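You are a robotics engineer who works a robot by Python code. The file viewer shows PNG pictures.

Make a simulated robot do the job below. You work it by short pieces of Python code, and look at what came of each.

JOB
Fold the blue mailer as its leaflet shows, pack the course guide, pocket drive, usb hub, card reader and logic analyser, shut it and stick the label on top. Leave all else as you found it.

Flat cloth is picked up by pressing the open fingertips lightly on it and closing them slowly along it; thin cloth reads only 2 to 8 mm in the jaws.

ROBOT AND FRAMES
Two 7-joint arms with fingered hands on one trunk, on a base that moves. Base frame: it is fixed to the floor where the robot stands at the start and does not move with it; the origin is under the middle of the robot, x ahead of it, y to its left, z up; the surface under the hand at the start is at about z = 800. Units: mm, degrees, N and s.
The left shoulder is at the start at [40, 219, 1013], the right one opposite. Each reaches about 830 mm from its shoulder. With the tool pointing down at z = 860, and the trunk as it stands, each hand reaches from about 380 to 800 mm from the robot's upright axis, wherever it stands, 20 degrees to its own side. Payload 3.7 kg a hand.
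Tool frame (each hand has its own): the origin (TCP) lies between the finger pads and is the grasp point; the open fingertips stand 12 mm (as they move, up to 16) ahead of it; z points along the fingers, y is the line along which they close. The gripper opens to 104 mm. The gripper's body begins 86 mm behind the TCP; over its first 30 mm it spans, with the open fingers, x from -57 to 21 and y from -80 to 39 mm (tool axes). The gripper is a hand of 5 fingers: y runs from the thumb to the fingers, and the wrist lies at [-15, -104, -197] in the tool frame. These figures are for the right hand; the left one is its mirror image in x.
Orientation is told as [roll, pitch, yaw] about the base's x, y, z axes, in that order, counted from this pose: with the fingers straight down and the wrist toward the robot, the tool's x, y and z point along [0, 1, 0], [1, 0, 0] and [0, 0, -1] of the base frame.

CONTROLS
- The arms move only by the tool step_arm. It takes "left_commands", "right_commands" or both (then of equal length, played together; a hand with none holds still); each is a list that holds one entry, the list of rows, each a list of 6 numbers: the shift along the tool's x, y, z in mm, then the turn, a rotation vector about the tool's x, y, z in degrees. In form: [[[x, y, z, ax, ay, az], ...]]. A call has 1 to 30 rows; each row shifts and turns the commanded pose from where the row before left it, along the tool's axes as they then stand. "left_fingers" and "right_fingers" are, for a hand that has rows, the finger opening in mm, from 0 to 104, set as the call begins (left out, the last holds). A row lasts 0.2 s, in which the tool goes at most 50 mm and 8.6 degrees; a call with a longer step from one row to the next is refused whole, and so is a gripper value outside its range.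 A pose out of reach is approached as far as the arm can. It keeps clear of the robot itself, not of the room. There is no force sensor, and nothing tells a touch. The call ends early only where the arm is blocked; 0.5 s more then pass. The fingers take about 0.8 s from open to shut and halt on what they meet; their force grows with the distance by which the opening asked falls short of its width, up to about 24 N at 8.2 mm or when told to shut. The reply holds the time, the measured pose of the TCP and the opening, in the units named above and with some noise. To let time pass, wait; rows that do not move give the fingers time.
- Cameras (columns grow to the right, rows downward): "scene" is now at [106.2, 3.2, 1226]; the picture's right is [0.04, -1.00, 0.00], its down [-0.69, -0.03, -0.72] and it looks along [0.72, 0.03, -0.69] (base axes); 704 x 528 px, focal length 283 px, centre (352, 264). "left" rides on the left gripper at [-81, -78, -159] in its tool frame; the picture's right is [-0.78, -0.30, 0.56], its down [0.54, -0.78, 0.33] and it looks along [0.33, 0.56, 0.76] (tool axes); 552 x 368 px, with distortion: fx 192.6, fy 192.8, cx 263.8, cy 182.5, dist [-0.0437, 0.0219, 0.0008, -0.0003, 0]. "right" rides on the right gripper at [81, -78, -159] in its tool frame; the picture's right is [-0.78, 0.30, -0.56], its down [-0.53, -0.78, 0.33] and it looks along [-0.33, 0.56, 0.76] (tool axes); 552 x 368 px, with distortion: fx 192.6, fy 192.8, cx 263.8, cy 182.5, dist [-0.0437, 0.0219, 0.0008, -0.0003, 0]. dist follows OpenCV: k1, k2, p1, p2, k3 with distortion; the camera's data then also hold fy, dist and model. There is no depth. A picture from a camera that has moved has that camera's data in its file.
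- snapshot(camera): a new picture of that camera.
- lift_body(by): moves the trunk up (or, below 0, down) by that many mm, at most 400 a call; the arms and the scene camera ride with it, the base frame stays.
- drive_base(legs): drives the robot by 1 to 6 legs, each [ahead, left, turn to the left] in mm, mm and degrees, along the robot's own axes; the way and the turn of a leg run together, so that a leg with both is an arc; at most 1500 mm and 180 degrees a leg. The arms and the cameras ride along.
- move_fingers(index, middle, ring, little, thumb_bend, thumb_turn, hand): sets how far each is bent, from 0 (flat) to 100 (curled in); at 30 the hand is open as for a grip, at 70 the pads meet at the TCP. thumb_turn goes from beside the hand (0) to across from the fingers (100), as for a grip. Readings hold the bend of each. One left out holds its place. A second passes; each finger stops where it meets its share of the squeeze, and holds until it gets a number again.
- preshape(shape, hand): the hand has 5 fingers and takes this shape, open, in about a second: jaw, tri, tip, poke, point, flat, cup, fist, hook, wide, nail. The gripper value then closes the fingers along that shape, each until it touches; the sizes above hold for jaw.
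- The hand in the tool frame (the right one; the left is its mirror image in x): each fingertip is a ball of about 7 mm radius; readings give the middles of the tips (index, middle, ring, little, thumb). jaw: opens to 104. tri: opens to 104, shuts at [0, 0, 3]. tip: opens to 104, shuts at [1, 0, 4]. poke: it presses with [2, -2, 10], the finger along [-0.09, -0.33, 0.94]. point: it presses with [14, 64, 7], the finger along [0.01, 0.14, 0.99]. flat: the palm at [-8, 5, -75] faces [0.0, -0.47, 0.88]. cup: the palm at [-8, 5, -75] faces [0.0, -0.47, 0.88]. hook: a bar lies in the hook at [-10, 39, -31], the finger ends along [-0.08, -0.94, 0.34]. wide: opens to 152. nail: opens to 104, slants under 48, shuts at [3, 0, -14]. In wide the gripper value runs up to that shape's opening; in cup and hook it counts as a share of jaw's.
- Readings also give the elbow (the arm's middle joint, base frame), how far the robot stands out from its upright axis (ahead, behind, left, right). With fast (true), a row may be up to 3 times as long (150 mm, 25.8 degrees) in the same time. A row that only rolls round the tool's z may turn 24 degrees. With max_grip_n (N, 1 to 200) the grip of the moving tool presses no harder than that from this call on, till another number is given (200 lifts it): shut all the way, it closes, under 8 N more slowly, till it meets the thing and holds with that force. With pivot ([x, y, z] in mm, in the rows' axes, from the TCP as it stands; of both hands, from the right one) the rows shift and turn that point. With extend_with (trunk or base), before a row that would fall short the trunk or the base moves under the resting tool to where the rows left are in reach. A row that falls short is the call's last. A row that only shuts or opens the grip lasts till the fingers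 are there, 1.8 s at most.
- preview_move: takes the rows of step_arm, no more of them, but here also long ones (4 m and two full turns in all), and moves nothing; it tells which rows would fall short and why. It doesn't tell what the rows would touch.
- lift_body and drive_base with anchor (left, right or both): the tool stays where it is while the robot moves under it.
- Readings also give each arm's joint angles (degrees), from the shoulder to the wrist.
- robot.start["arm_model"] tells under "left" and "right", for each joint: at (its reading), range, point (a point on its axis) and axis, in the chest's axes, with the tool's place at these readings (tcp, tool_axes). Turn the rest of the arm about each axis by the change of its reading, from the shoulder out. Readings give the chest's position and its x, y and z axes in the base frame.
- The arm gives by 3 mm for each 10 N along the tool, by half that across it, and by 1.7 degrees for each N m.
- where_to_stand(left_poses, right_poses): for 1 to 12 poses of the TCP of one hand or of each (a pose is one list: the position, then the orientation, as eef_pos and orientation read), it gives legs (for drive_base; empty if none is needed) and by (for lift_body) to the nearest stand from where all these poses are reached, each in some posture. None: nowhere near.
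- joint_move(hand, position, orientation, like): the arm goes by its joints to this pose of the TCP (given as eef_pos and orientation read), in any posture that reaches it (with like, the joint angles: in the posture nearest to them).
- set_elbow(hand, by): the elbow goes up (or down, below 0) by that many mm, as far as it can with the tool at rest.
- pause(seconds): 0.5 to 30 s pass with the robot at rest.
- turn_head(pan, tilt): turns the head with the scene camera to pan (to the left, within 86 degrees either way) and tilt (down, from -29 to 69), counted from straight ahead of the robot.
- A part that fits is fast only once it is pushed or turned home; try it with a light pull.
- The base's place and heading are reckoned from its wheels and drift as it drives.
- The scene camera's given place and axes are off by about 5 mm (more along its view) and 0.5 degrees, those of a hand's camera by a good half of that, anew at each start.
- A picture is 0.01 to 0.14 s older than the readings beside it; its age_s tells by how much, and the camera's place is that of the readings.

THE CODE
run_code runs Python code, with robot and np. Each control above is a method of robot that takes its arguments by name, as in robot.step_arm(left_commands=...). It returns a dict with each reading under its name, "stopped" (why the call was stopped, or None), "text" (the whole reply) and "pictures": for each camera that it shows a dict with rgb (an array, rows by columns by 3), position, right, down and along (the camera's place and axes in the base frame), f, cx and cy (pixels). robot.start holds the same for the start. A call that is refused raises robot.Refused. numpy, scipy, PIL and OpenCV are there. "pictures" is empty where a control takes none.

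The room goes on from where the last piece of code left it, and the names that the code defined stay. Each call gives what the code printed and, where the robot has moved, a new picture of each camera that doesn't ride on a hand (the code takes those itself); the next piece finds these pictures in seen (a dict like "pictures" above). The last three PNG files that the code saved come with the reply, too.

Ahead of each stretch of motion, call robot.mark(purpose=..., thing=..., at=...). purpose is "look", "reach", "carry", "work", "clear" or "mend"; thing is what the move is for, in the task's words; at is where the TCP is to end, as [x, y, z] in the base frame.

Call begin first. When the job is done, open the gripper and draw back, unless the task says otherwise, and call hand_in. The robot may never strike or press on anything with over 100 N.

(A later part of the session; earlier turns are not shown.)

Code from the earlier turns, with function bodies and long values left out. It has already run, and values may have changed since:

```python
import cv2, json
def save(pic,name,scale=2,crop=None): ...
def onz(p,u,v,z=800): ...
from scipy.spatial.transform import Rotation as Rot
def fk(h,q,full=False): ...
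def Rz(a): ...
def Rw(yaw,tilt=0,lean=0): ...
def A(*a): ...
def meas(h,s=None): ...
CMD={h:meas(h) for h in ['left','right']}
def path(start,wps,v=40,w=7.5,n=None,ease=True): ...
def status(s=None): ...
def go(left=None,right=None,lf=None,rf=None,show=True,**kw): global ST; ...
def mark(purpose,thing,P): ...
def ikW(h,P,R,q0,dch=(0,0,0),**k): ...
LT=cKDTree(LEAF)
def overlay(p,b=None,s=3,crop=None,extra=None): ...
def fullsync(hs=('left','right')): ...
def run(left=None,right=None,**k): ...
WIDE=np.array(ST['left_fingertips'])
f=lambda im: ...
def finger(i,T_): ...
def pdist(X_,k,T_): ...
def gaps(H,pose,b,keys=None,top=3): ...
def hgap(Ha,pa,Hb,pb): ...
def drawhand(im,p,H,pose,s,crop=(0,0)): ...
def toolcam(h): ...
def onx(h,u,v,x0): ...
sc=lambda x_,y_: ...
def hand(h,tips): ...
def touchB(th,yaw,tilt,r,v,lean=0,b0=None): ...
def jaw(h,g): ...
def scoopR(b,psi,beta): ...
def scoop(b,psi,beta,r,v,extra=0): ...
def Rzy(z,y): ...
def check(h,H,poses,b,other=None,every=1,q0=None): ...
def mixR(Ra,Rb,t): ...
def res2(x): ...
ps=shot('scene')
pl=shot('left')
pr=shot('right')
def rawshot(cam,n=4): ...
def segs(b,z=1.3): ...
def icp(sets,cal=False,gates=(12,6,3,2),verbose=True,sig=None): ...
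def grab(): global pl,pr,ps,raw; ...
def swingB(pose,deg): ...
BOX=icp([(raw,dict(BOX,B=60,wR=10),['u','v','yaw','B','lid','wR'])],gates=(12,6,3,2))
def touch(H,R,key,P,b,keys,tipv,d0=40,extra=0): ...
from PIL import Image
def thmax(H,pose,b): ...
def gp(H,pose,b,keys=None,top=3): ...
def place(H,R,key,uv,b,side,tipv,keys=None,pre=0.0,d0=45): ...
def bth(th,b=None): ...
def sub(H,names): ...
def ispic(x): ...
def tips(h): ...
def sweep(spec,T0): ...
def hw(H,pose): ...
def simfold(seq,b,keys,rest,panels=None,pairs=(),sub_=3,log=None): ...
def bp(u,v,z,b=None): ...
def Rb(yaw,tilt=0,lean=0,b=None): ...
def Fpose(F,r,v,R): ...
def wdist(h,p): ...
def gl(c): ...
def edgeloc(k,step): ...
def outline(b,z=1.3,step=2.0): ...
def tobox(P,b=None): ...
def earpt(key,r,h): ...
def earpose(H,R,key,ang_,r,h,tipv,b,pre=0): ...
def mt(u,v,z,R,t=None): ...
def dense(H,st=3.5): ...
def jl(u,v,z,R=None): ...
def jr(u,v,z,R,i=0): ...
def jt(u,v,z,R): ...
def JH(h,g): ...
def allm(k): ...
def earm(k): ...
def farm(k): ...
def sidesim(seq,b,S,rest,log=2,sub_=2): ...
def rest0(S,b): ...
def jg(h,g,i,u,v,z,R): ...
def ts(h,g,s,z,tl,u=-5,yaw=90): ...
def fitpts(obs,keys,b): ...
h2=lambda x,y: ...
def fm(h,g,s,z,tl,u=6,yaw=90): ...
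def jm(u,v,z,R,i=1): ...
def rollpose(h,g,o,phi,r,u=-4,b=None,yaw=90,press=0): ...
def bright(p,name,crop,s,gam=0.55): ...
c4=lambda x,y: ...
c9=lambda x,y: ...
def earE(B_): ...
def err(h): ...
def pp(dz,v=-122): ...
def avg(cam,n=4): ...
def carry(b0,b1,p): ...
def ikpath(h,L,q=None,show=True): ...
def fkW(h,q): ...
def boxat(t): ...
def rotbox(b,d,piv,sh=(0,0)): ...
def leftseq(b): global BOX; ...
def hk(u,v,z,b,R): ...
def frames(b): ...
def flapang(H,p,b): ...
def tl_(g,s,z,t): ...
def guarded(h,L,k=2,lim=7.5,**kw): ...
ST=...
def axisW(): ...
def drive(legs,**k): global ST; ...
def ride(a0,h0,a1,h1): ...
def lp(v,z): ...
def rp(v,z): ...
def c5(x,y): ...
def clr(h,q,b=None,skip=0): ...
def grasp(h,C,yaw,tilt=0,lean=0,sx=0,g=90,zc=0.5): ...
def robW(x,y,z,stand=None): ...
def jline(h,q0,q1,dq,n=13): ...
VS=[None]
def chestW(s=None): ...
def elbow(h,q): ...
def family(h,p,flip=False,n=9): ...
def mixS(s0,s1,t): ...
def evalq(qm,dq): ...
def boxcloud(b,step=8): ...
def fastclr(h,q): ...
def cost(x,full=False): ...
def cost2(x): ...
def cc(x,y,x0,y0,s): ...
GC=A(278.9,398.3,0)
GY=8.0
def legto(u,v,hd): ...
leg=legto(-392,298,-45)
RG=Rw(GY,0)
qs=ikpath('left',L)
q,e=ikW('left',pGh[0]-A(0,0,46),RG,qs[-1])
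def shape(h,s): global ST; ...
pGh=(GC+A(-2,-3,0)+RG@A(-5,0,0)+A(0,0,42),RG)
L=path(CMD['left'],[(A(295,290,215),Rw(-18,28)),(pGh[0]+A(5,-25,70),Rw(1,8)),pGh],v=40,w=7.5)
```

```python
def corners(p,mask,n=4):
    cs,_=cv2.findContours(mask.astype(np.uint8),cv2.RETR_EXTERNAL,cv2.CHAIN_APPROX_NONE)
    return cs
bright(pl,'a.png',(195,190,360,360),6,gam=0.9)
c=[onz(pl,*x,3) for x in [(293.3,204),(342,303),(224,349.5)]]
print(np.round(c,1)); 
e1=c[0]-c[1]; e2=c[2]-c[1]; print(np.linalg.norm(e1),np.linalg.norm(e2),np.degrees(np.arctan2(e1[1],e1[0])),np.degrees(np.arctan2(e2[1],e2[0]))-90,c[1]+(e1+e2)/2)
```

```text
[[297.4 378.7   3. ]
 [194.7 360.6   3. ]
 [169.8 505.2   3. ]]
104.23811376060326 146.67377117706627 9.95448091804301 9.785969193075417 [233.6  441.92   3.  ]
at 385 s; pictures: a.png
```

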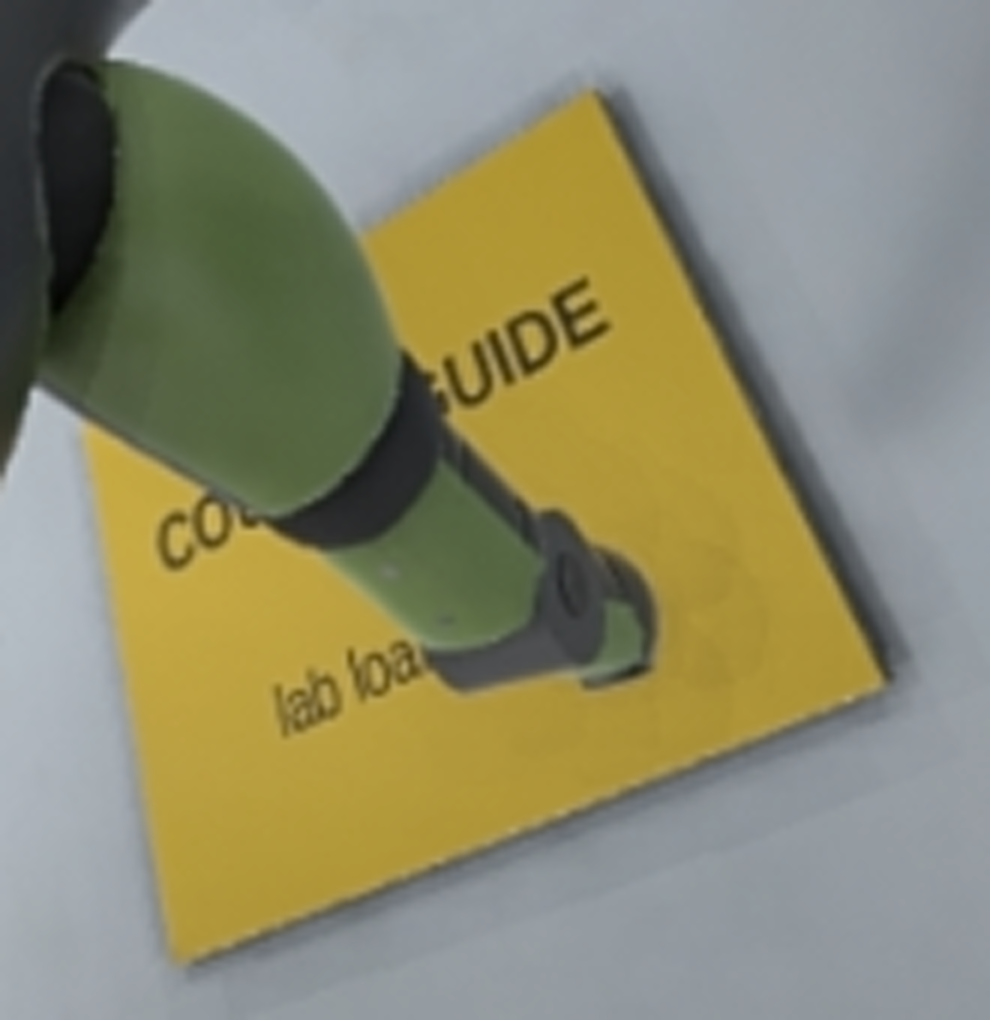

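```python
print(np.round(onz(ps,139.3,385.5,3),1), np.round(onz(ps,41,418,3),1))
GC=A(233.6,441.9,0); GY=9.9; RG=Rw(GY,0)
qL=np.array(ST['left_joint angles'])
Pg=GC+RG@A(-6,0,0)
L=path(CMD['left'],[(Pg+A(3,-3,32),RG),(Pg+A(0,0,9),RG)],v=20)
qs=ikpath('left',L); print([clr('left',q,skip=9) for q in qs])
save(ps,'a.png',4,(0,290,220,470))
D=LT.data; print(np.round(D[D[:,0]>30].min(0)),np.round(D[D[:,0]>30].max(0)))
```

```text
[194.6 359.4   3. ] [268.2 521.7   3. ]
   [269. 399.  42.] [  84.   86. -121.  103.   34.  -54.  103.] 0.2 dq 2
   [255. 415.  40.] [  83.   89. -121.  106.   31.  -54.  104.] 0.0 dq 3
   [244. 426.  37.] [  83.   91. -122.  108.   29.  -54.  106.] 0.0 dq 2
   [238. 433.  32.] [  82.   92. -123.  109.   28.  -54.  108.] 0.2 dq 2
   [235. 436.  19.] [  81.   90. -124.  108.   26.  -52.  111.] 0.0 dq 3
   [235. 436.   9.] [  80.   89. -125.  106.   24.  -51.  113.] 0.3 dq 2
[(34, 'leaflet', 'fore3'), (24, 'leaflet', 'fore3'), (14, 'leaflet', 'fore4'), (8, 'leaflet', 'fore4'), (5, 'leaflet', 'fore4'), (4, 'leaflet', 'fore3')]
[ 30. 343.  -1.] [120. 790. 266.]
at 385 s; pictures: a.png
```

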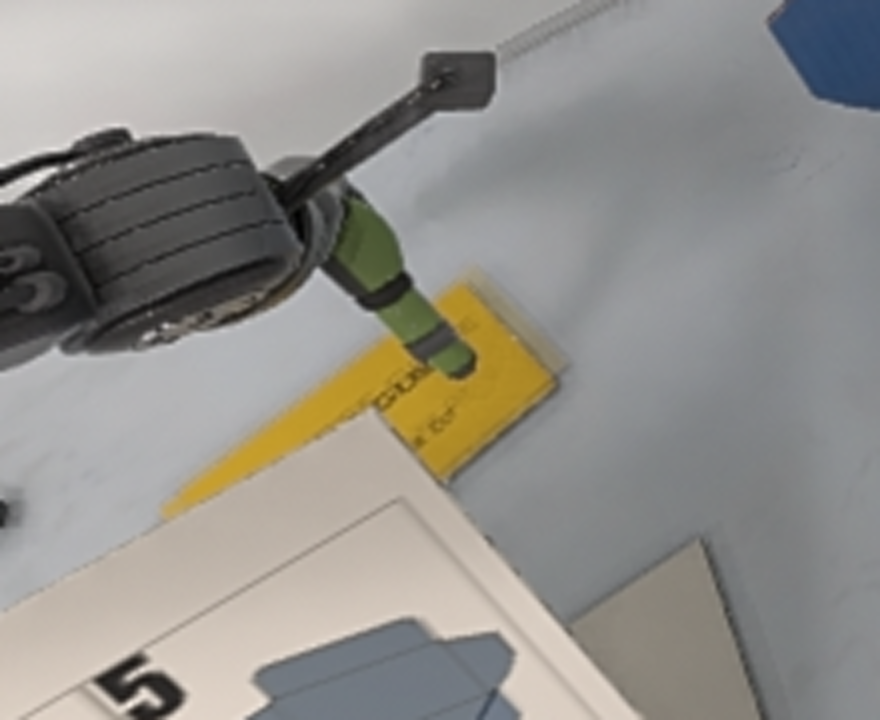

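```python
def swivel(h,p,q0,steps=(-60,-40,-20,-10,0,10,20,30,40,60)):
    # walk along the null space
    out={0:ikW(h,*p,q0)[0]}
    for sg in (1,-1):
        q=out[0].copy(); prevn=None
        for k in range(1,31):
            P0,R0q=fk(h,q)[:2]; J=[]
            for j in range(7):
                d=q.copy(); d[j]+=0.01; P1,R1=fk(h,d)[:2]; J.append(np.r_[(P1-P0),200*Rot.from_matrix(R1@R0q.T).as_rotvec()]/0.01)
            n=np.linalg.svd(np.array(J).T)[2][-1]
            if prevn is None: n=n*sg*np.sign(-n[2])
            elif n@prevn<0: n=-n
            prevn=n; q,e=ikW(h,*p,q+4*n)
            if e>0.5: break
            out[sg*k]=q
    return out
pg=(Pg+A(0,0,9),RG)
a_,h_=axisW()
for st in [None,(a_[0]+15,a_[1]-70,h_,430),(a_[0]+15,a_[1]-120,h_,430),(a_[0]+15,a_[1],h_-12,430),(a_[0]+20,a_[1]-70,h_+10,430)]:
    VS[0]=st
    sw=swivel('left',pg,qs[-1]); print(st)
    for k in sorted(sw)[::6]+[max(sw)]: print('  ',k,np.round(sw[k]),np.round(elbow('left',sw[k])),clr('left',sw[k],skip=9))
VS[0]=None
```

```text
None
   -30 [ -5.  89. -40. 106.  24. -52. 112.] [ 36. 627. 406.] (0, 'leaflet', 'fore3')
   -24 [ 12.  89. -57. 106.  24. -52. 112.] [ 37. 626. 407.] (1, 'leaflet', 'fore3')
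   -18 [ 29.  89. -74. 106.  24. -52. 113.] [ 38. 625. 408.] (2, 'leaflet', 'fore3')
   -12 [ 46.  89. -91. 106.  24. -52. 113.] [ 38. 624. 410.] (3, 'leaflet', 'fore3')
   -6 [  63.   89. -108.  106.   24.  -51.  113.] [ 39. 624. 410.] (3, 'leaflet', 'fore3')
   0 [  80.   89. -125.  106.   24.  -51.  113.] [ 40. 623. 411.] (4, 'leaflet', 'fore3')
   6 [  96.   89. -142.  106.   24.  -51.  114.] [ 41. 622. 413.] (5, 'leaflet', 'fore3')
   12 [  98.   89. -144.  106.   24.  -51.  114.] [ 41. 621. 413.] (5, 'leaflet', 'fore3')
   18 [  98.   89. -144.  106.   24.  -51.  114.] [ 41. 621. 413.] (5, 'leaflet', 'fore3')
   24 [  98.   89. -144.  106.   24.  -51.  114.] [ 41. 621. 413.] (5, 'leaflet', 'fore3')
   30 [  98.   89. -144.  106.   24.  -51.  114.] [ 41. 621. 413.] (5, 'leaflet', 'fore3')
   30 [  98.   89. -144.  106.   24.  -51.  114.] [ 41. 621. 413.] (5, 'leaflet', 'fore3')
(np.float64(-376.5898618876031), np.float64(223.06247762053903), -45.95, 430)
   -30 [-11.  99. -50. 106.  13. -39. 132.] [ 52. 549. 464.] (16, 'leaflet', 'fore4')
   -24 [  7.  98. -65. 106.  14. -40. 127.] [ 43. 560. 456.] (11, 'leaflet', 'fore4')
   -18 [ 25.  97. -81. 106.  15. -40. 123.] [ 36. 568. 449.] (8, 'leaflet', 'fore4')
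   -12 [ 42.  97. -97. 106.  17. -41. 120.] [ 29. 575. 443.] (5, 'leaflet', 'fore4')
   -6 [  60.   98. -112.  106.   18.  -42.  116.] [ 23. 581. 436.] (2, 'leaflet', 'fore4')
   0 [  78.   99. -127.  106.   19.  -43.  112.] [ 13. 589. 426.] (-2, 'leaflet', 'fore4')
   6 [  96.  102. -141.  106.   20.  -44.  105.] [ -1. 600. 409.] (-8, 'leaflet', 'fore4')
   12 [ 100.  104. -144.  106.   21.  -45.  103.] [ -6. 603. 404.] (-12, 'leaflet', 'fore3')
   18 [ 100.  104. -144.  106.   21.  -45.  103.] [ -6. 603. 404.] (-12, 'leaflet', 'fore3')
   24 [ 100.  104. -144.  106.   21.  -45.  103.] [ -6. 603. 404.] (-12, 'leaflet', 'fore3')
   30 [ 100.  104. -144.  106.   21.  -45.  103.] [ -6. 603. 404.] (-12, 'leaflet', 'fore3')
   30 [ 100.  104. -144.  106.   21.  -45.  103.] [ -6. 603. 404.] (-12, 'leaflet', 'fore3')
(np.float64(-376.5898618876031), np.float64(173.06247762053903), -45.95, 430)
   -30 [-11. 103. -59. 103.   1. -32. 146.] [ 50. 497. 481.] (20, 'leaflet', 'fore4')
   -24 [  7. 101. -72. 103.   5. -32. 138.] [ 38. 512. 474.] (14, 'leaflet', 'fore4')
   -18 [ 24. 101. -87. 103.   8. -32. 131.] [ 28. 524. 466.] (9, 'leaflet', 'fore4')
   -12 [  42.  101. -101.  103.   11.  -33.  124.] [ 17. 535. 458.] (5, 'leaflet', 'fore4')
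   -6 [  60.  102. -116.  103.   14.  -34.  117.] [  5. 545. 447.] (0, 'leaflet', 'fore4')
   0 [  77.  105. -128.  103.   18.  -35.  109.] [-11. 557. 432.] (-8, 'leaflet', 'fore4')
   6 [  94.  109. -139.  103.   22.  -38.   97.] [-33. 570. 408.] (-18, 'leaflet', 'fore4')
   12 [ 108.  116. -144.  103.   25.  -41.   83.] [-62. 580. 374.] (-29, 'leaflet', 'fore3')
   18 [ 108.  116. -144.  103.   25.  -41.   84.] [-61. 580. 375.] (-28, 'leaflet', 'fore3')
   24 [ 108.  116. -144.  103.   25.  -41.   84.] [-61. 580. 375.] (-28, 'leaflet', 'fore3')
   30 [ 108.  116. -144.  103.   25.  -41.   84.] [-61. 580. 375.] (-28, 'leaflet', 'fore3')
   30 [ 108.  116. -144.  103.   25.  -41.   84.] [-61. 580. 375.] (-28, 'leaflet', 'fore3')
(np.float64(-376.5898618876031), np.float64(293.062477620539), -57.95, 430)
   -30 [-14. 104. -58. 111.   7. -43. 153.] [110. 516. 487.] (37, 'leaflet', 'fore5')
   -24 [  4. 102. -72. 111.   9. -44. 146.] [100. 536. 479.] (33, 'leaflet', 'fore4')
   -18 [ 22. 102. -87. 111.  11. -45. 141.] [ 91. 552. 472.] (28, 'leaflet', 'fore4')
   -12 [  40.  102. -102.  111.   12.  -45.  135.] [ 82. 567. 463.] (24, 'leaflet', 'fore4')
   -6 [  58.  103. -116.  111.   14.  -46.  129.] [ 70. 582. 452.] (19, 'leaflet', 'fore4')
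   0 [  76.  106. -130.  112.   16.  -48.  122.] [ 55. 599. 436.] (12, 'leaflet', 'fore4')
   6 [  93.  112. -140.  112.   17.  -50.  111.] [ 30. 620. 409.] (0, 'leaflet', 'fore3')
   12 [ 103.  117. -144.  112.   19.  -53.  102.] [  8. 633. 384.] (-17, 'leaflet', 'fore3')
   18 [ 103.  117. -144.  112.   19.  -53.  102.] [  8. 633. 384.] (-17, 'leaflet', 'fore3')
   24 [ 103.  117. -144.  112.   19.  -53.  102.] [  8. 633. 384.] (-17, 'leaflet', 'fore3')
   30 [ 103.  117. -144.  112.   19.  -53.  102.] [  8. 633. 384.] (-17, 'leaflet', 'fore3')
   30 [ 103.  117. -144.  112.   19.  -53.  102.] [  8. 633. 384.] (-17, 'leaflet', 'fore3')
(np.float64(-371.5898618876031), np.float64(223.06247762053903), -35.95, 430)
   -30 [ -2.  84. -38. 104.  24. -49.  98.] [-11. 620. 383.] (-23, 'leaflet', 'fore3')
   -24 [ 14.  85. -55. 104.  24. -48. 101.] [ -5. 617. 392.] (-17, 'leaflet', 'fore3')
   -18 [ 31.  86. -73. 104.  24. -48. 103.] [ -1. 614. 397.] (-14, 'leaflet', 'fore3')
   -12 [ 47.  86. -90. 104.  24. -47. 104.] [  3. 612. 402.] (-11, 'leaflet', 'fore3')
   -6 [  63.   86. -108.  104.   23.  -47.  106.] [  6. 609. 406.] (-8, 'leaflet', 'fore3')
   0 [  80.   85. -125.  104.   23.  -46.  108.] [ 10. 606. 411.] (-5, 'leaflet', 'fore4')
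   6 [  96.   84. -143.  104.   23.  -45.  111.] [ 16. 600. 419.] (-2, 'leaflet', 'fore4')
   12 [  97.   83. -144.  104.   23.  -45.  111.] [ 17. 600. 420.] (-2, 'leaflet', 'fore4')
   18 [  97.   83. -144.  104.   23.  -45.  111.] [ 17. 600. 420.] (-2, 'leaflet', 'fore4')
   24 [  97.   83. -144.  104.   23.  -45.  111.] [ 17. 600. 420.] (-2, 'leaflet', 'fore4')
   30 [  97.   83. -144.  104.   23.  -45.  111.] [ 17. 600. 420.] (-2, 'leaflet', 'fore4')
   30 [  97.   83. -144.  104.   23.  -45.  111.] [ 17. 600. 420.] (-2, 'leaflet', 'fore4')
at 385 s; pictures: none, as the robot has not moved
```

```python
E0=onz(ps,94,393.5,265); E1=onz(ps,0,441.5,265); print(np.round(E0),np.round(E1))
D=LT.data; T_=D[D[:,2]>264]; print(np.round(T_[T_[:,1].argmin()]),np.round(T_[T_[:,1].argmax()]))
ed=(E1-E0)/np.linalg.norm(E1-E0)
def axd(q):
    C_,Rc=chestW(); out=fk('left',q,True); pts=[C_+Rc@p for p in out[2]]; axs=[Rc@a for a in out[3]]
    return pts,axs
o=fk('left',qs[-1],True); print(len(o),[np.shape(x) for x in o])
pts,axs=axd(qs[-1]); print(np.round(pts)); print(np.round(axs,2))
a,b=pts[4],pts[5]; n=np.cross(b-a,ed); n/=np.linalg.norm(n); print('axis5 to edge',abs((a-E0)@n),'dir',np.round(n,2),'along ax4',n@axs[3],'along ax6',n@axs[5])
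save(ps,'a.png',4,(440,170,704,370)); save(pr,'b.png',2)
```

```text
[ 15. 341. 265.] [ 31. 430. 265.]
[ 23. 348. 266.] [ 75. 785. 266.]
4 [(3,), (3, 3), (7, 3), (7, 3)]
[[-251.  369.  427.]
 [-202.  417.  427.]
 [-132.  482.  427.]
 [  40.  623.  411.]
 [  80.  569.  343.]
 [ 129.  433.  206.]
 [ 162.  439.  162.]]
[[-0.72 -0.69  0.  ]
 [ 0.13 -0.13  0.98]
 [-0.73 -0.68  0.  ]
 [-0.49  0.52 -0.7 ]
 [-0.25  0.68  0.69]
 [-0.79  0.27 -0.55]
 [-0.59 -0.1   0.8 ]]
axis5 to edge 57.40945677019788 dir [ 0.87 -0.15  0.47] along ax4 -0.833819636381329 along ax6 -0.986999956832552
at 385 s; pictures: a.png, b.png
```

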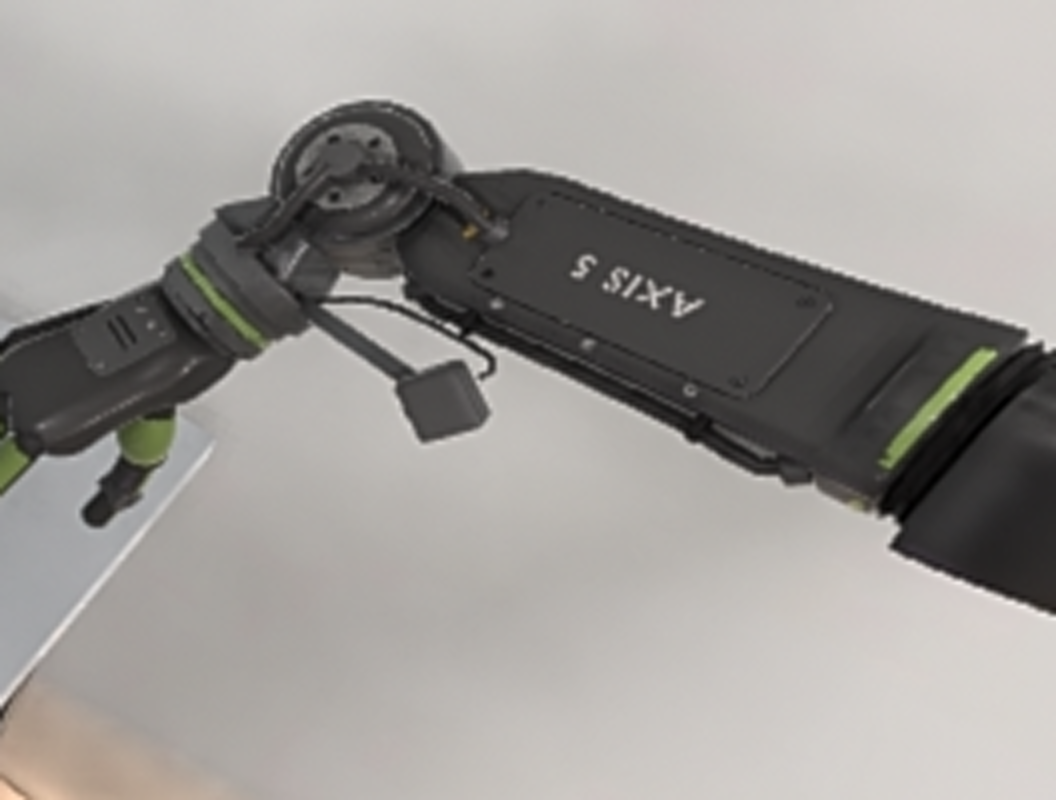

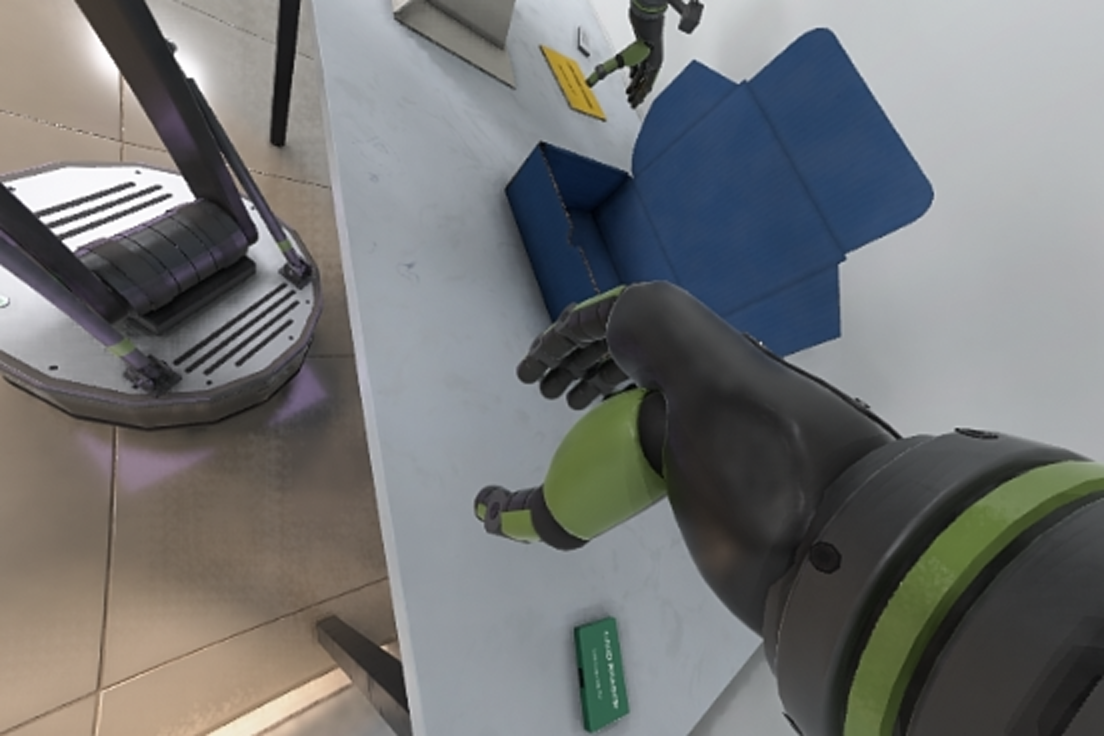

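```python
def fored(q=None):
    pts,_=axd(np.array(ST['left_joint angles']) if q is None else q); a,b=pts[4],pts[5]
    S_=a+(b-a)*np.linspace(-0.4,1,30)[:,None]; d=S_-E0; s=np.clip(d@ed,0,460); return round(float(np.linalg.norm(d-s[:,None]*ed,axis=1).min()))
Pg=GC+RG@A(-12,0,0)
L=path(CMD['left'],[(Pg+A(8,-8,36),RG),(Pg+A(0,0,22),RG)],v=24)
mark('reach','course guide',Pg+A(0,0,9))
run(left=L,lf=116); print(fored())
grab()
bright(pl,'a.png',(170,130,380,340),5,gam=0.9); save(ps,'b.png',4,(0,290,220,470))
```

```text
left P [235.6 429.   20.7] err [-0.1 -1.1 -1.3] rot err [ 0.2 -0.1 -0.1] gap 115.5 wide elbow [ 36. 626. 414.] q [79.4, 90.1, -122.4, 108.1, 26.0, -53.3, 110.6]
    tips(tool) [[-6.3, 64.8, -0.8], [10.8, 64.5, 0.7], [27.3, 65.4, -3.3], [42.3, 62.8, -23.3], [0.3, -66.1, -1.0]]
    index [300.5 433.8  21.6] middle [297.3 450.6  20.2] thumb [170.4 418.1  21.6]
right P [-202.8 -204.6  146.5] err [-0.   1.3  1. ] rot err [0.  0.1 0. ] gap 55.5 jaw elbow [-531. -203.  390.] q [79.5, 49.5, -89.7, 79.3, -57.0, 69.4, 101.9]
    tips(tool) [[6.3, 35.2, 3.7], [-11.3, 35.0, 3.8], [-26.8, 36.2, 0.2], [-42.0, 37.3, -12.4], [0.1, -35.7, 3.1]]
    index [-186.1 -172.9  143.9] middle [-172.3 -183.8  143.8] thumb [-224.7 -232.6  142.3]
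t 386.1 stopped None chest [-387.   293.1  426.8]
60
at 386 s; pictures: scene, a.png, b.png
```

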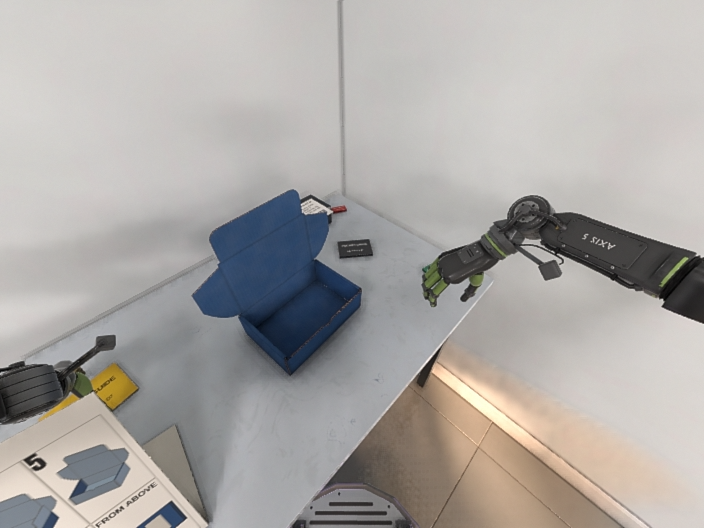

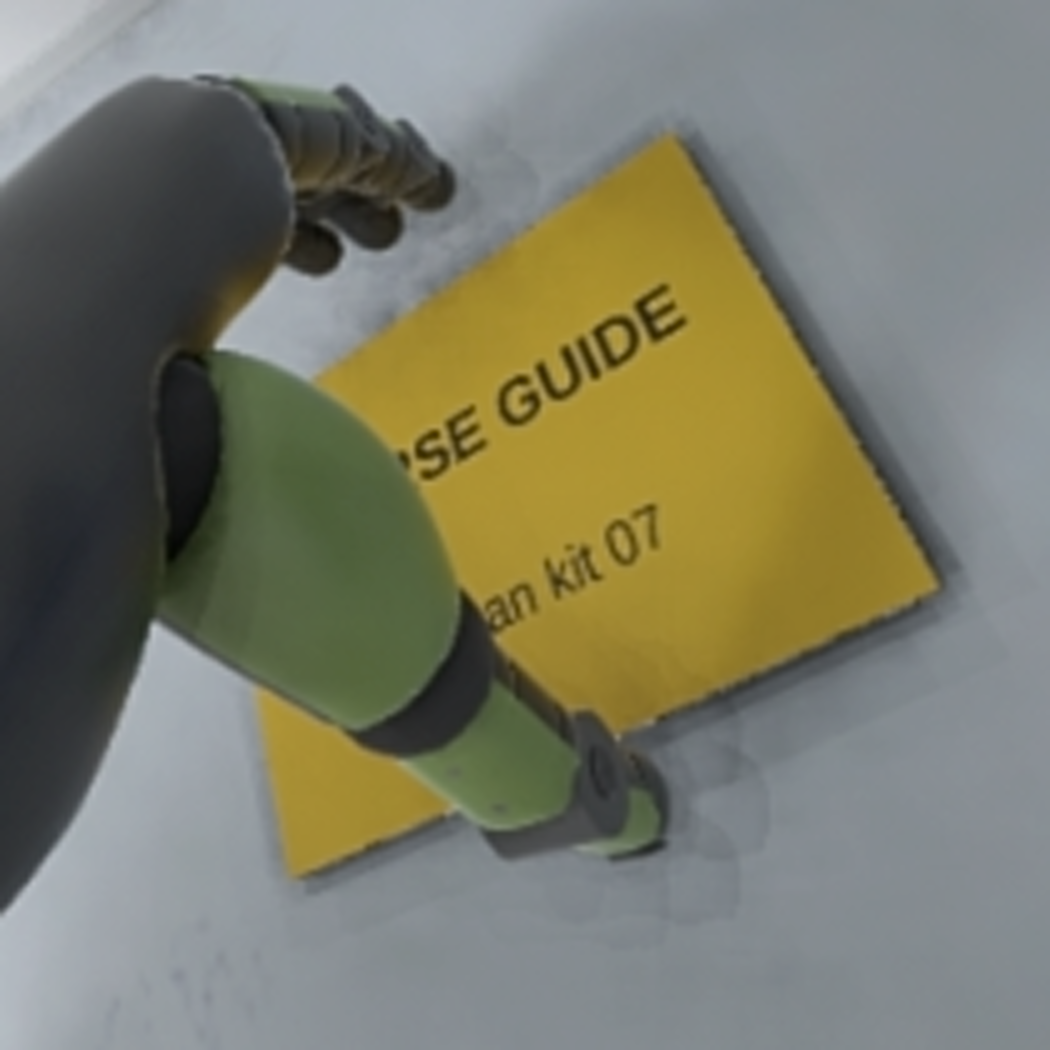

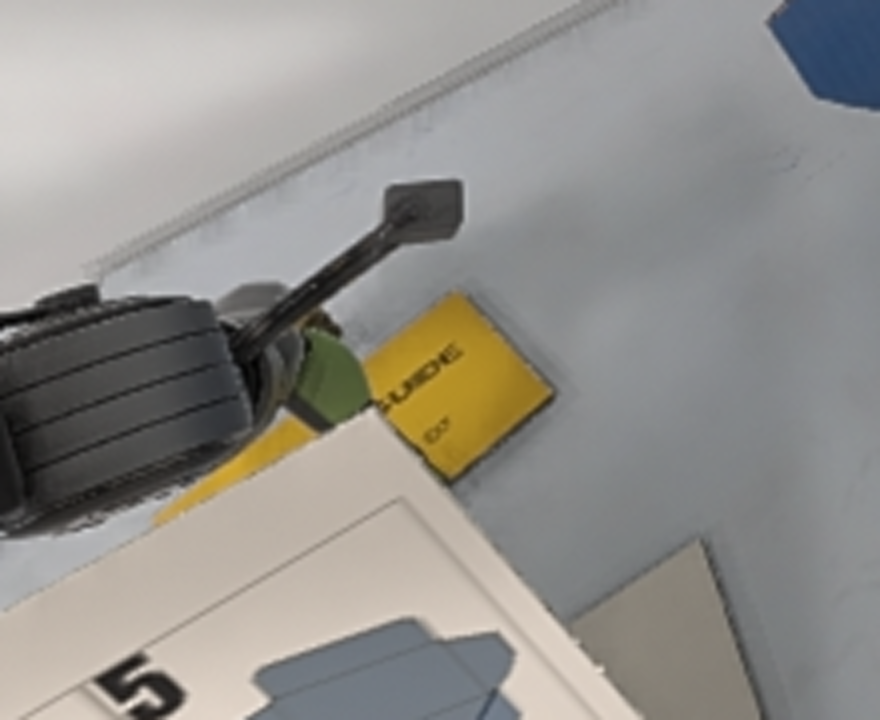

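```python
c=[onz(pl,*cc(x,y,170,130,5),3) for x,y in [(675,132),(942,588),(293,880)]]
e1=c[0]-c[1]; e2=c[2]-c[1]; print(np.round(c,1),np.linalg.norm(e1),np.linalg.norm(e2),np.degrees(np.arctan2(e1[1],e1[0])),np.degrees(np.arctan2(e2[1],e2[0]))-90,c[1]+(e1+e2)/2)
Pm,Rm=meas('left'); print((c[1]+(e1+e2)/2-Pm)@Rm)
```

```text
[[293.8 380.7   3. ]
 [191.3 363.    3. ]
 [166.2 507.4   3. ]] 104.03637923359096 146.5164502088626 9.802447581883312 9.859531697158374 [230.02 444.07   3.  ]
[15.71 -2.98 17.75]
at 386 s; pictures: none, as the robot has not moved
```

```python
GC=A(230.3,444,0); Pg=GC+RG@A(-12,0,0)
go(left=[(Pg+A(0,0,14),RG),(Pg+A(0,0,7),RG)]); print(fored())
go(left=[(Pg+A(0,0,7),RG)]*3,lf=60,max_grip_n=16)
mark('carry','course guide',Pg+A(10,-5,35))
if ST['left_finger_gap']>95:
    go(left=[(Pg+A(1,0,14),RG),(Pg+A(5,-3,26),RG),(Pg+A(12,-8,40),RG)])
grab()
bright(pl,'a.png',(170,130,380,340),5,gam=0.9); save(pr,'b.png',6,(240,0,360,80))
```

```text
left P [231.4 432.6   6.9] err [-1.   0.4 -0.1] rot err [ 0.3 -0.  -0.1] gap 115.5 wide elbow [ 37. 622. 412.] q [77.5, 88.7, -123.5, 106.8, 23.7, -52.0, 114.1]
    tips(tool) [[-6.3, 64.8, -0.8], [10.8, 64.5, 0.7], [27.3, 65.4, -3.3], [42.3, 62.8, -23.3], [0.3, -66.1, -1.0]]
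    index [296.3 437.3   7.8] middle [293.1 454.1   6.4] thumb [166.2 421.7   7.8]
right P [-202.8 -204.7  146.5] err [-0.   1.2  1. ] rot err [0.  0.1 0. ] gap 55.5 jaw elbow [-531. -203.  390.] q [79.5, 49.5, -89.7, 79.3, -57.0, 69.4, 101.9]
    tips(tool) [[6.3, 35.2, 3.7], [-11.3, 35.0, 3.8], [-26.8, 36.2, 0.2], [-42.0, 37.3, -12.4], [0.1, -35.7, 3.1]]
    index [-186.1 -173.   143.9] middle [-172.4 -183.9  143.8] thumb [-224.7 -232.7  142.3]
t 386.7 stopped None chest [-386.9  293.1  426.8]
56
left P [232.6 432.1   9.8] err [ 0.2 -0.1  2.8] rot err [ 0.3 -0.6 -0.2] gap 99.7 wide elbow [ 37. 622. 412.] q [77.7, 88.7, -123.3, 107.1, 23.5, -52.6, 114.2]
    tips(tool) [[-6.2, 56.1, 3.7], [10.6, 56.2, 3.1], [27.2, 50.1, 0.6], [41.9, 47.1, -13.9], [-0.5, -58.4, 2.2]]
    index [288.9 435.4   6.7] middle [286.2 452.    7.3] thumb [175.1 421.8   7. ]
right P [-202.4 -205.8  144.9] err [ 0.4  0.1 -0.6] rot err [-0.1  0.1  0. ] gap 55.5 jaw elbow [-532. -204.  388.] q [79.5, 49.5, -89.7, 79.2, -57.0, 69.4, 101.8]
    tips(tool) [[6.3, 35.2, 3.7], [-11.3, 35.0, 3.8], [-26.8, 36.2, 0.2], [-42.0, 37.3, -12.4], [0.1, -35.7, 3.1]]
    index [-185.8 -174.   142.3] middle [-172.  -185.   142.2] thumb [-224.4 -233.8  140.7]
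t 387.8 stopped None chest [-388.3  291.8  426.2]
left P [242.  424.   40.7] err [-2.4 -0.1  0.7] rot err [ 0.2  0.1 -0.3] gap 68.5 wide elbow [ 32. 633. 417.] q [80.4, 91.4, -118.9, 108.9, 29.8, -55.2, 105.5]
    tips(tool) [[-6.3, 40.1, 4.2], [11.2, 39.4, 4.6], [26.8, 39.6, 0.8], [42.1, 39.1, -12.0], [0.2, -43.3, 1.9]]
    index [282.5 424.6  36.4] middle [278.9 441.7  36.1] thumb [199.2 417.   38.9]
right P [-201.8 -206.8  144.9] err [ 1.  -1.  -0.6] rot err [0.  0.1 0. ] gap 55.5 jaw elbow [-531. -203.  389.] q [79.5, 49.5, -89.7, 79.3, -57.0, 69.4, 101.9]
    tips(tool) [[6.3, 35.2, 3.7], [-11.3, 35.0, 3.8], [-26.8, 36.2, 0.2], [-42.0, 37.3, -12.4], [0.1, -35.7, 3.1]]
    index [-185.1 -175.1  142.3] middle [-171.3 -186.1  142.2] thumb [-223.7 -234.9  140.7]
t 388.9 stopped None chest [-386.   293.1  426. ]
at 389 s; pictures: scene, a.png, b.png
```

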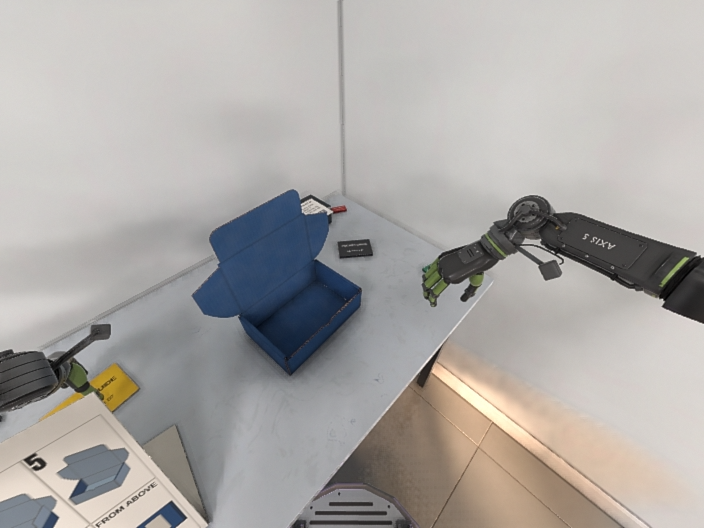

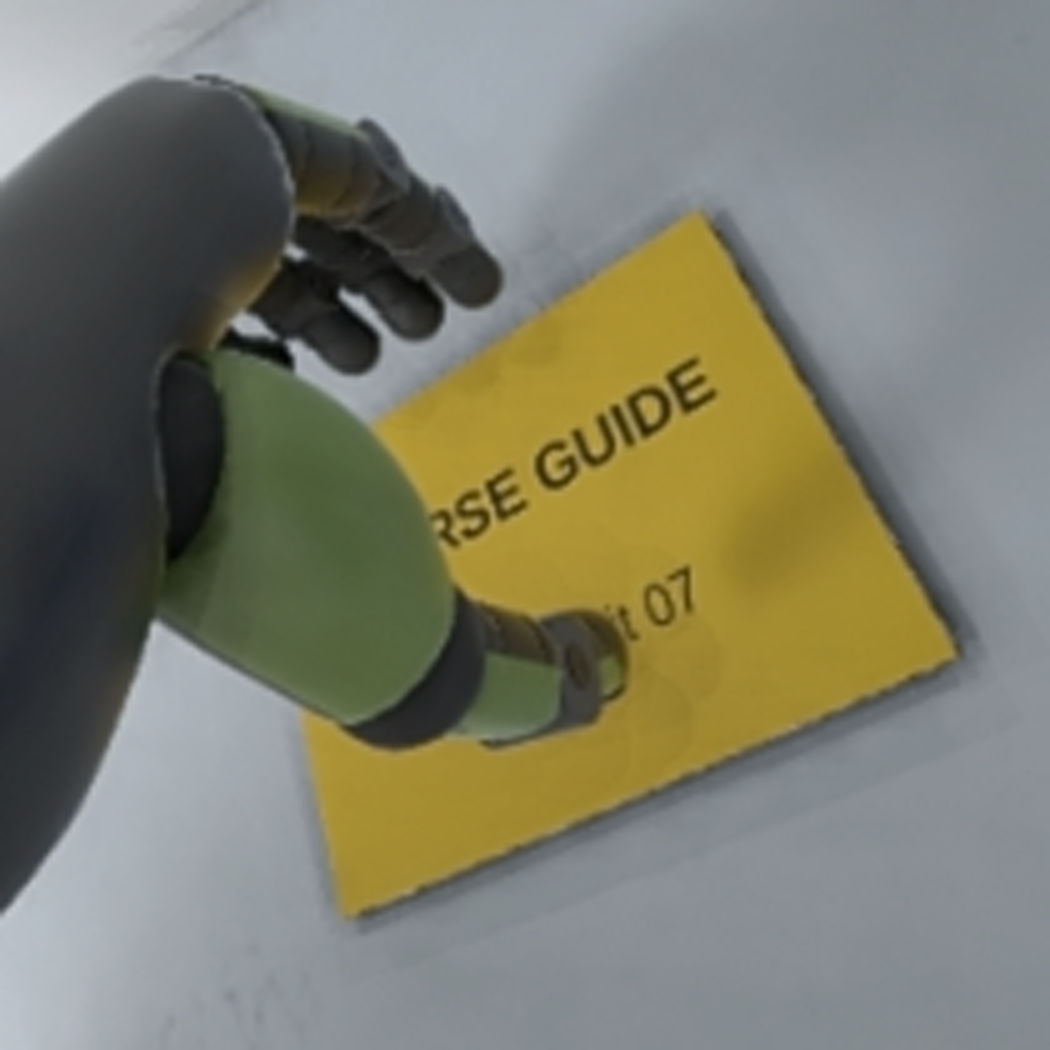

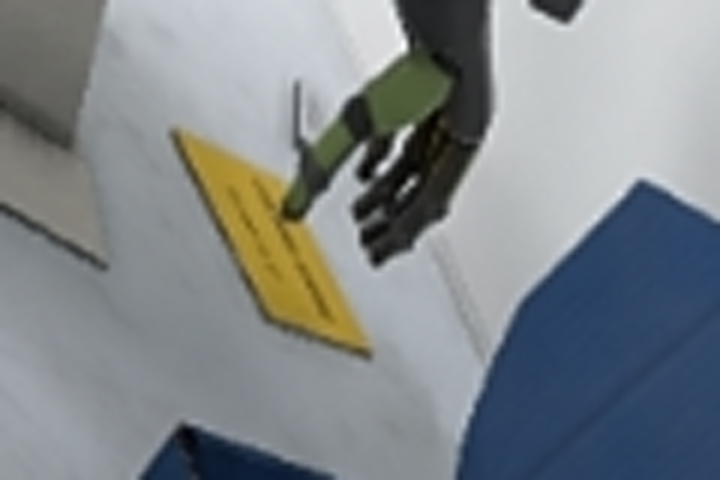

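```python
c=[onz(pl,*cc(x,y,170,130,5),1.5) for x,y in [(700,208),(960,657),(348,918)]]
e1=c[0]-c[1]; e2=c[2]-c[1]; print(np.round(c,1),np.linalg.norm(e1),np.linalg.norm(e2),np.degrees(np.arctan2(e1[1],e1[0])),np.degrees(np.arctan2(e2[1],e2[0]))-90,c[1]+(e1+e2)/2)
print(np.round(Rw(0,1,0)@A(0,60,0),2),np.round(Rw(0,0,2)@A(20,0,0),2))
bright(pl,'a.png',(335,230,375,275),22,gam=0.9)
```

```text
[[294.6 381.5   1.5]
 [190.4 362.7   1.5]
 [164.5 507.5   1.5]] 105.83259580438293 147.09269410495833 10.219158423520405 10.124947587006176 [229.56 444.53   1.5 ]
[59.99  0.    1.05] [ 0.   19.99  0.7 ]
at 389 s; pictures: a.png
```

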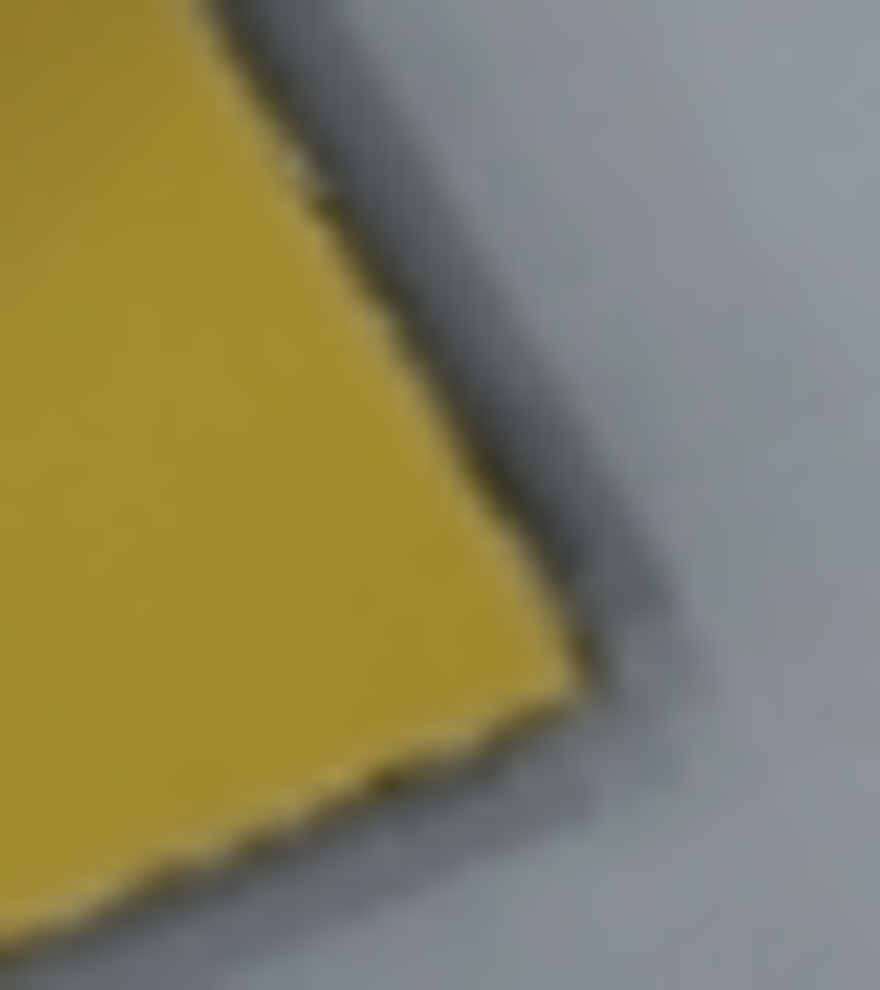

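```python
GC=A(229.6,444.5,0); GY=10.2; RG=Rw(GY,0.8,2.5); Pg=GC+Rw(GY)@A(-4,0.8,0)
mark('mend','course guide',Pg+A(0,0,10))
go(left=[(Pg+A(6,-8,36),RG),(Pg+A(2,-3,29),RG),(Pg+A(0,0,22),RG),(Pg+A(0,0,16),RG)],lf=113,max_grip_n=200,show=False)
print(ST['left_finger_gap'],ST['left_fingertips'],fored())
if ST['left_finger_gap']>110:
    go(left=[(Pg+A(0,0,9),RG)],show=False); print(np.round(tips('left'),1).tolist(),err('left'),fored())
    go(left=[(Pg+A(0,0,9),RG)],lf=95,max_grip_n=5)
    print(fored())
```

```text
114.3 [[-5.4, 61.5, 0.2], [10.3, 63.4, 1.2], [28.0, 64.1, -2.6], [42.8, 59.6, -20.5], [0.5, -64.2, -1.5]] 56
[[293.7, 445.3, 12.3], [292.9, 461.1, 12.1], [290.5, 478.5, 16.7], [283.3, 491.4, 35.2], [168.9, 429.6, 11.9]] [ 1.11 -0.59  2.6 ] 56
left P [231.6 439.2   9.9] err [ 0.5 -1.5  0.9] rot err [ 0.2 -0.3 -0.2] gap 94.5 wide elbow [ 40. 623. 413.] q [76.2, 89.0, -121.6, 107.6, 24.0, -55.0, 112.6]
    tips(tool) [[-5.9, 52.3, 4.6], [10.9, 53.2, 4.3], [27.8, 47.1, -0.6], [42.0, 47.3, -13.9], [0.5, -58.9, 2.1]]
    index [284.2 442.6   6. ] middle [282.1 459.3   7.1] thumb [173.5 429.6   6.7]
right P [-202.3 -206.8  145. ] err [ 0.5 -0.9 -0.5] rot err [-0.1  0.1  0. ] gap 55.5 jaw elbow [-531. -203.  389.] q [79.5, 49.5, -89.7, 79.3, -57.0, 69.4, 101.9]
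    tips(tool) [[6.3, 35.2, 3.7], [-11.3, 35.0, 3.8], [-26.8, 36.2, 0.2], [-42.0, 37.3, -12.4], [0.1, -35.7, 3.1]]
    index [-185.6 -175.   142.4] middle [-171.8 -186.   142.3] thumb [-224.2 -234.8  140.8]
t 392.3 stopped None chest [-386.2  292.4  425.5]
56
at 392 s; pictures: scene
```

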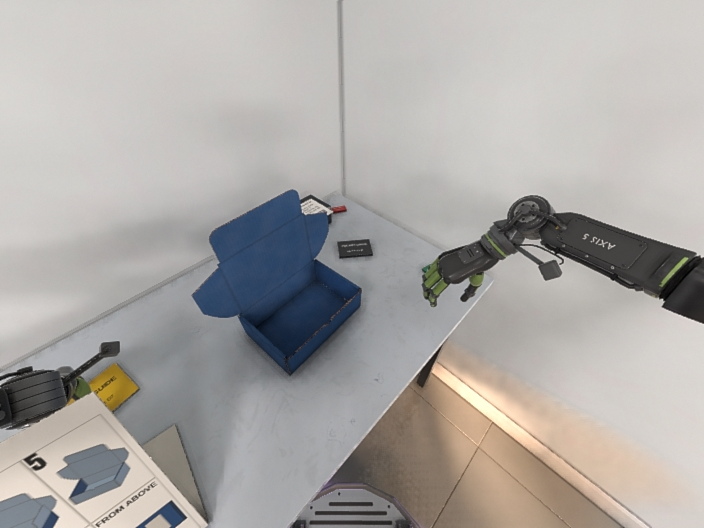

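```python
grab()
Image.fromarray(overlay(pl,BOX,6,(200,120,380,340),extra=tips('left'))).save('a.png')
bright(pl,'b.png',(215,135,295,195),14,gam=0.7)
bright(pr,'c.png',(260,10,320,70),16,gam=0.7)
```

```text
at 392 s; pictures: a.png, b.png, c.png
```

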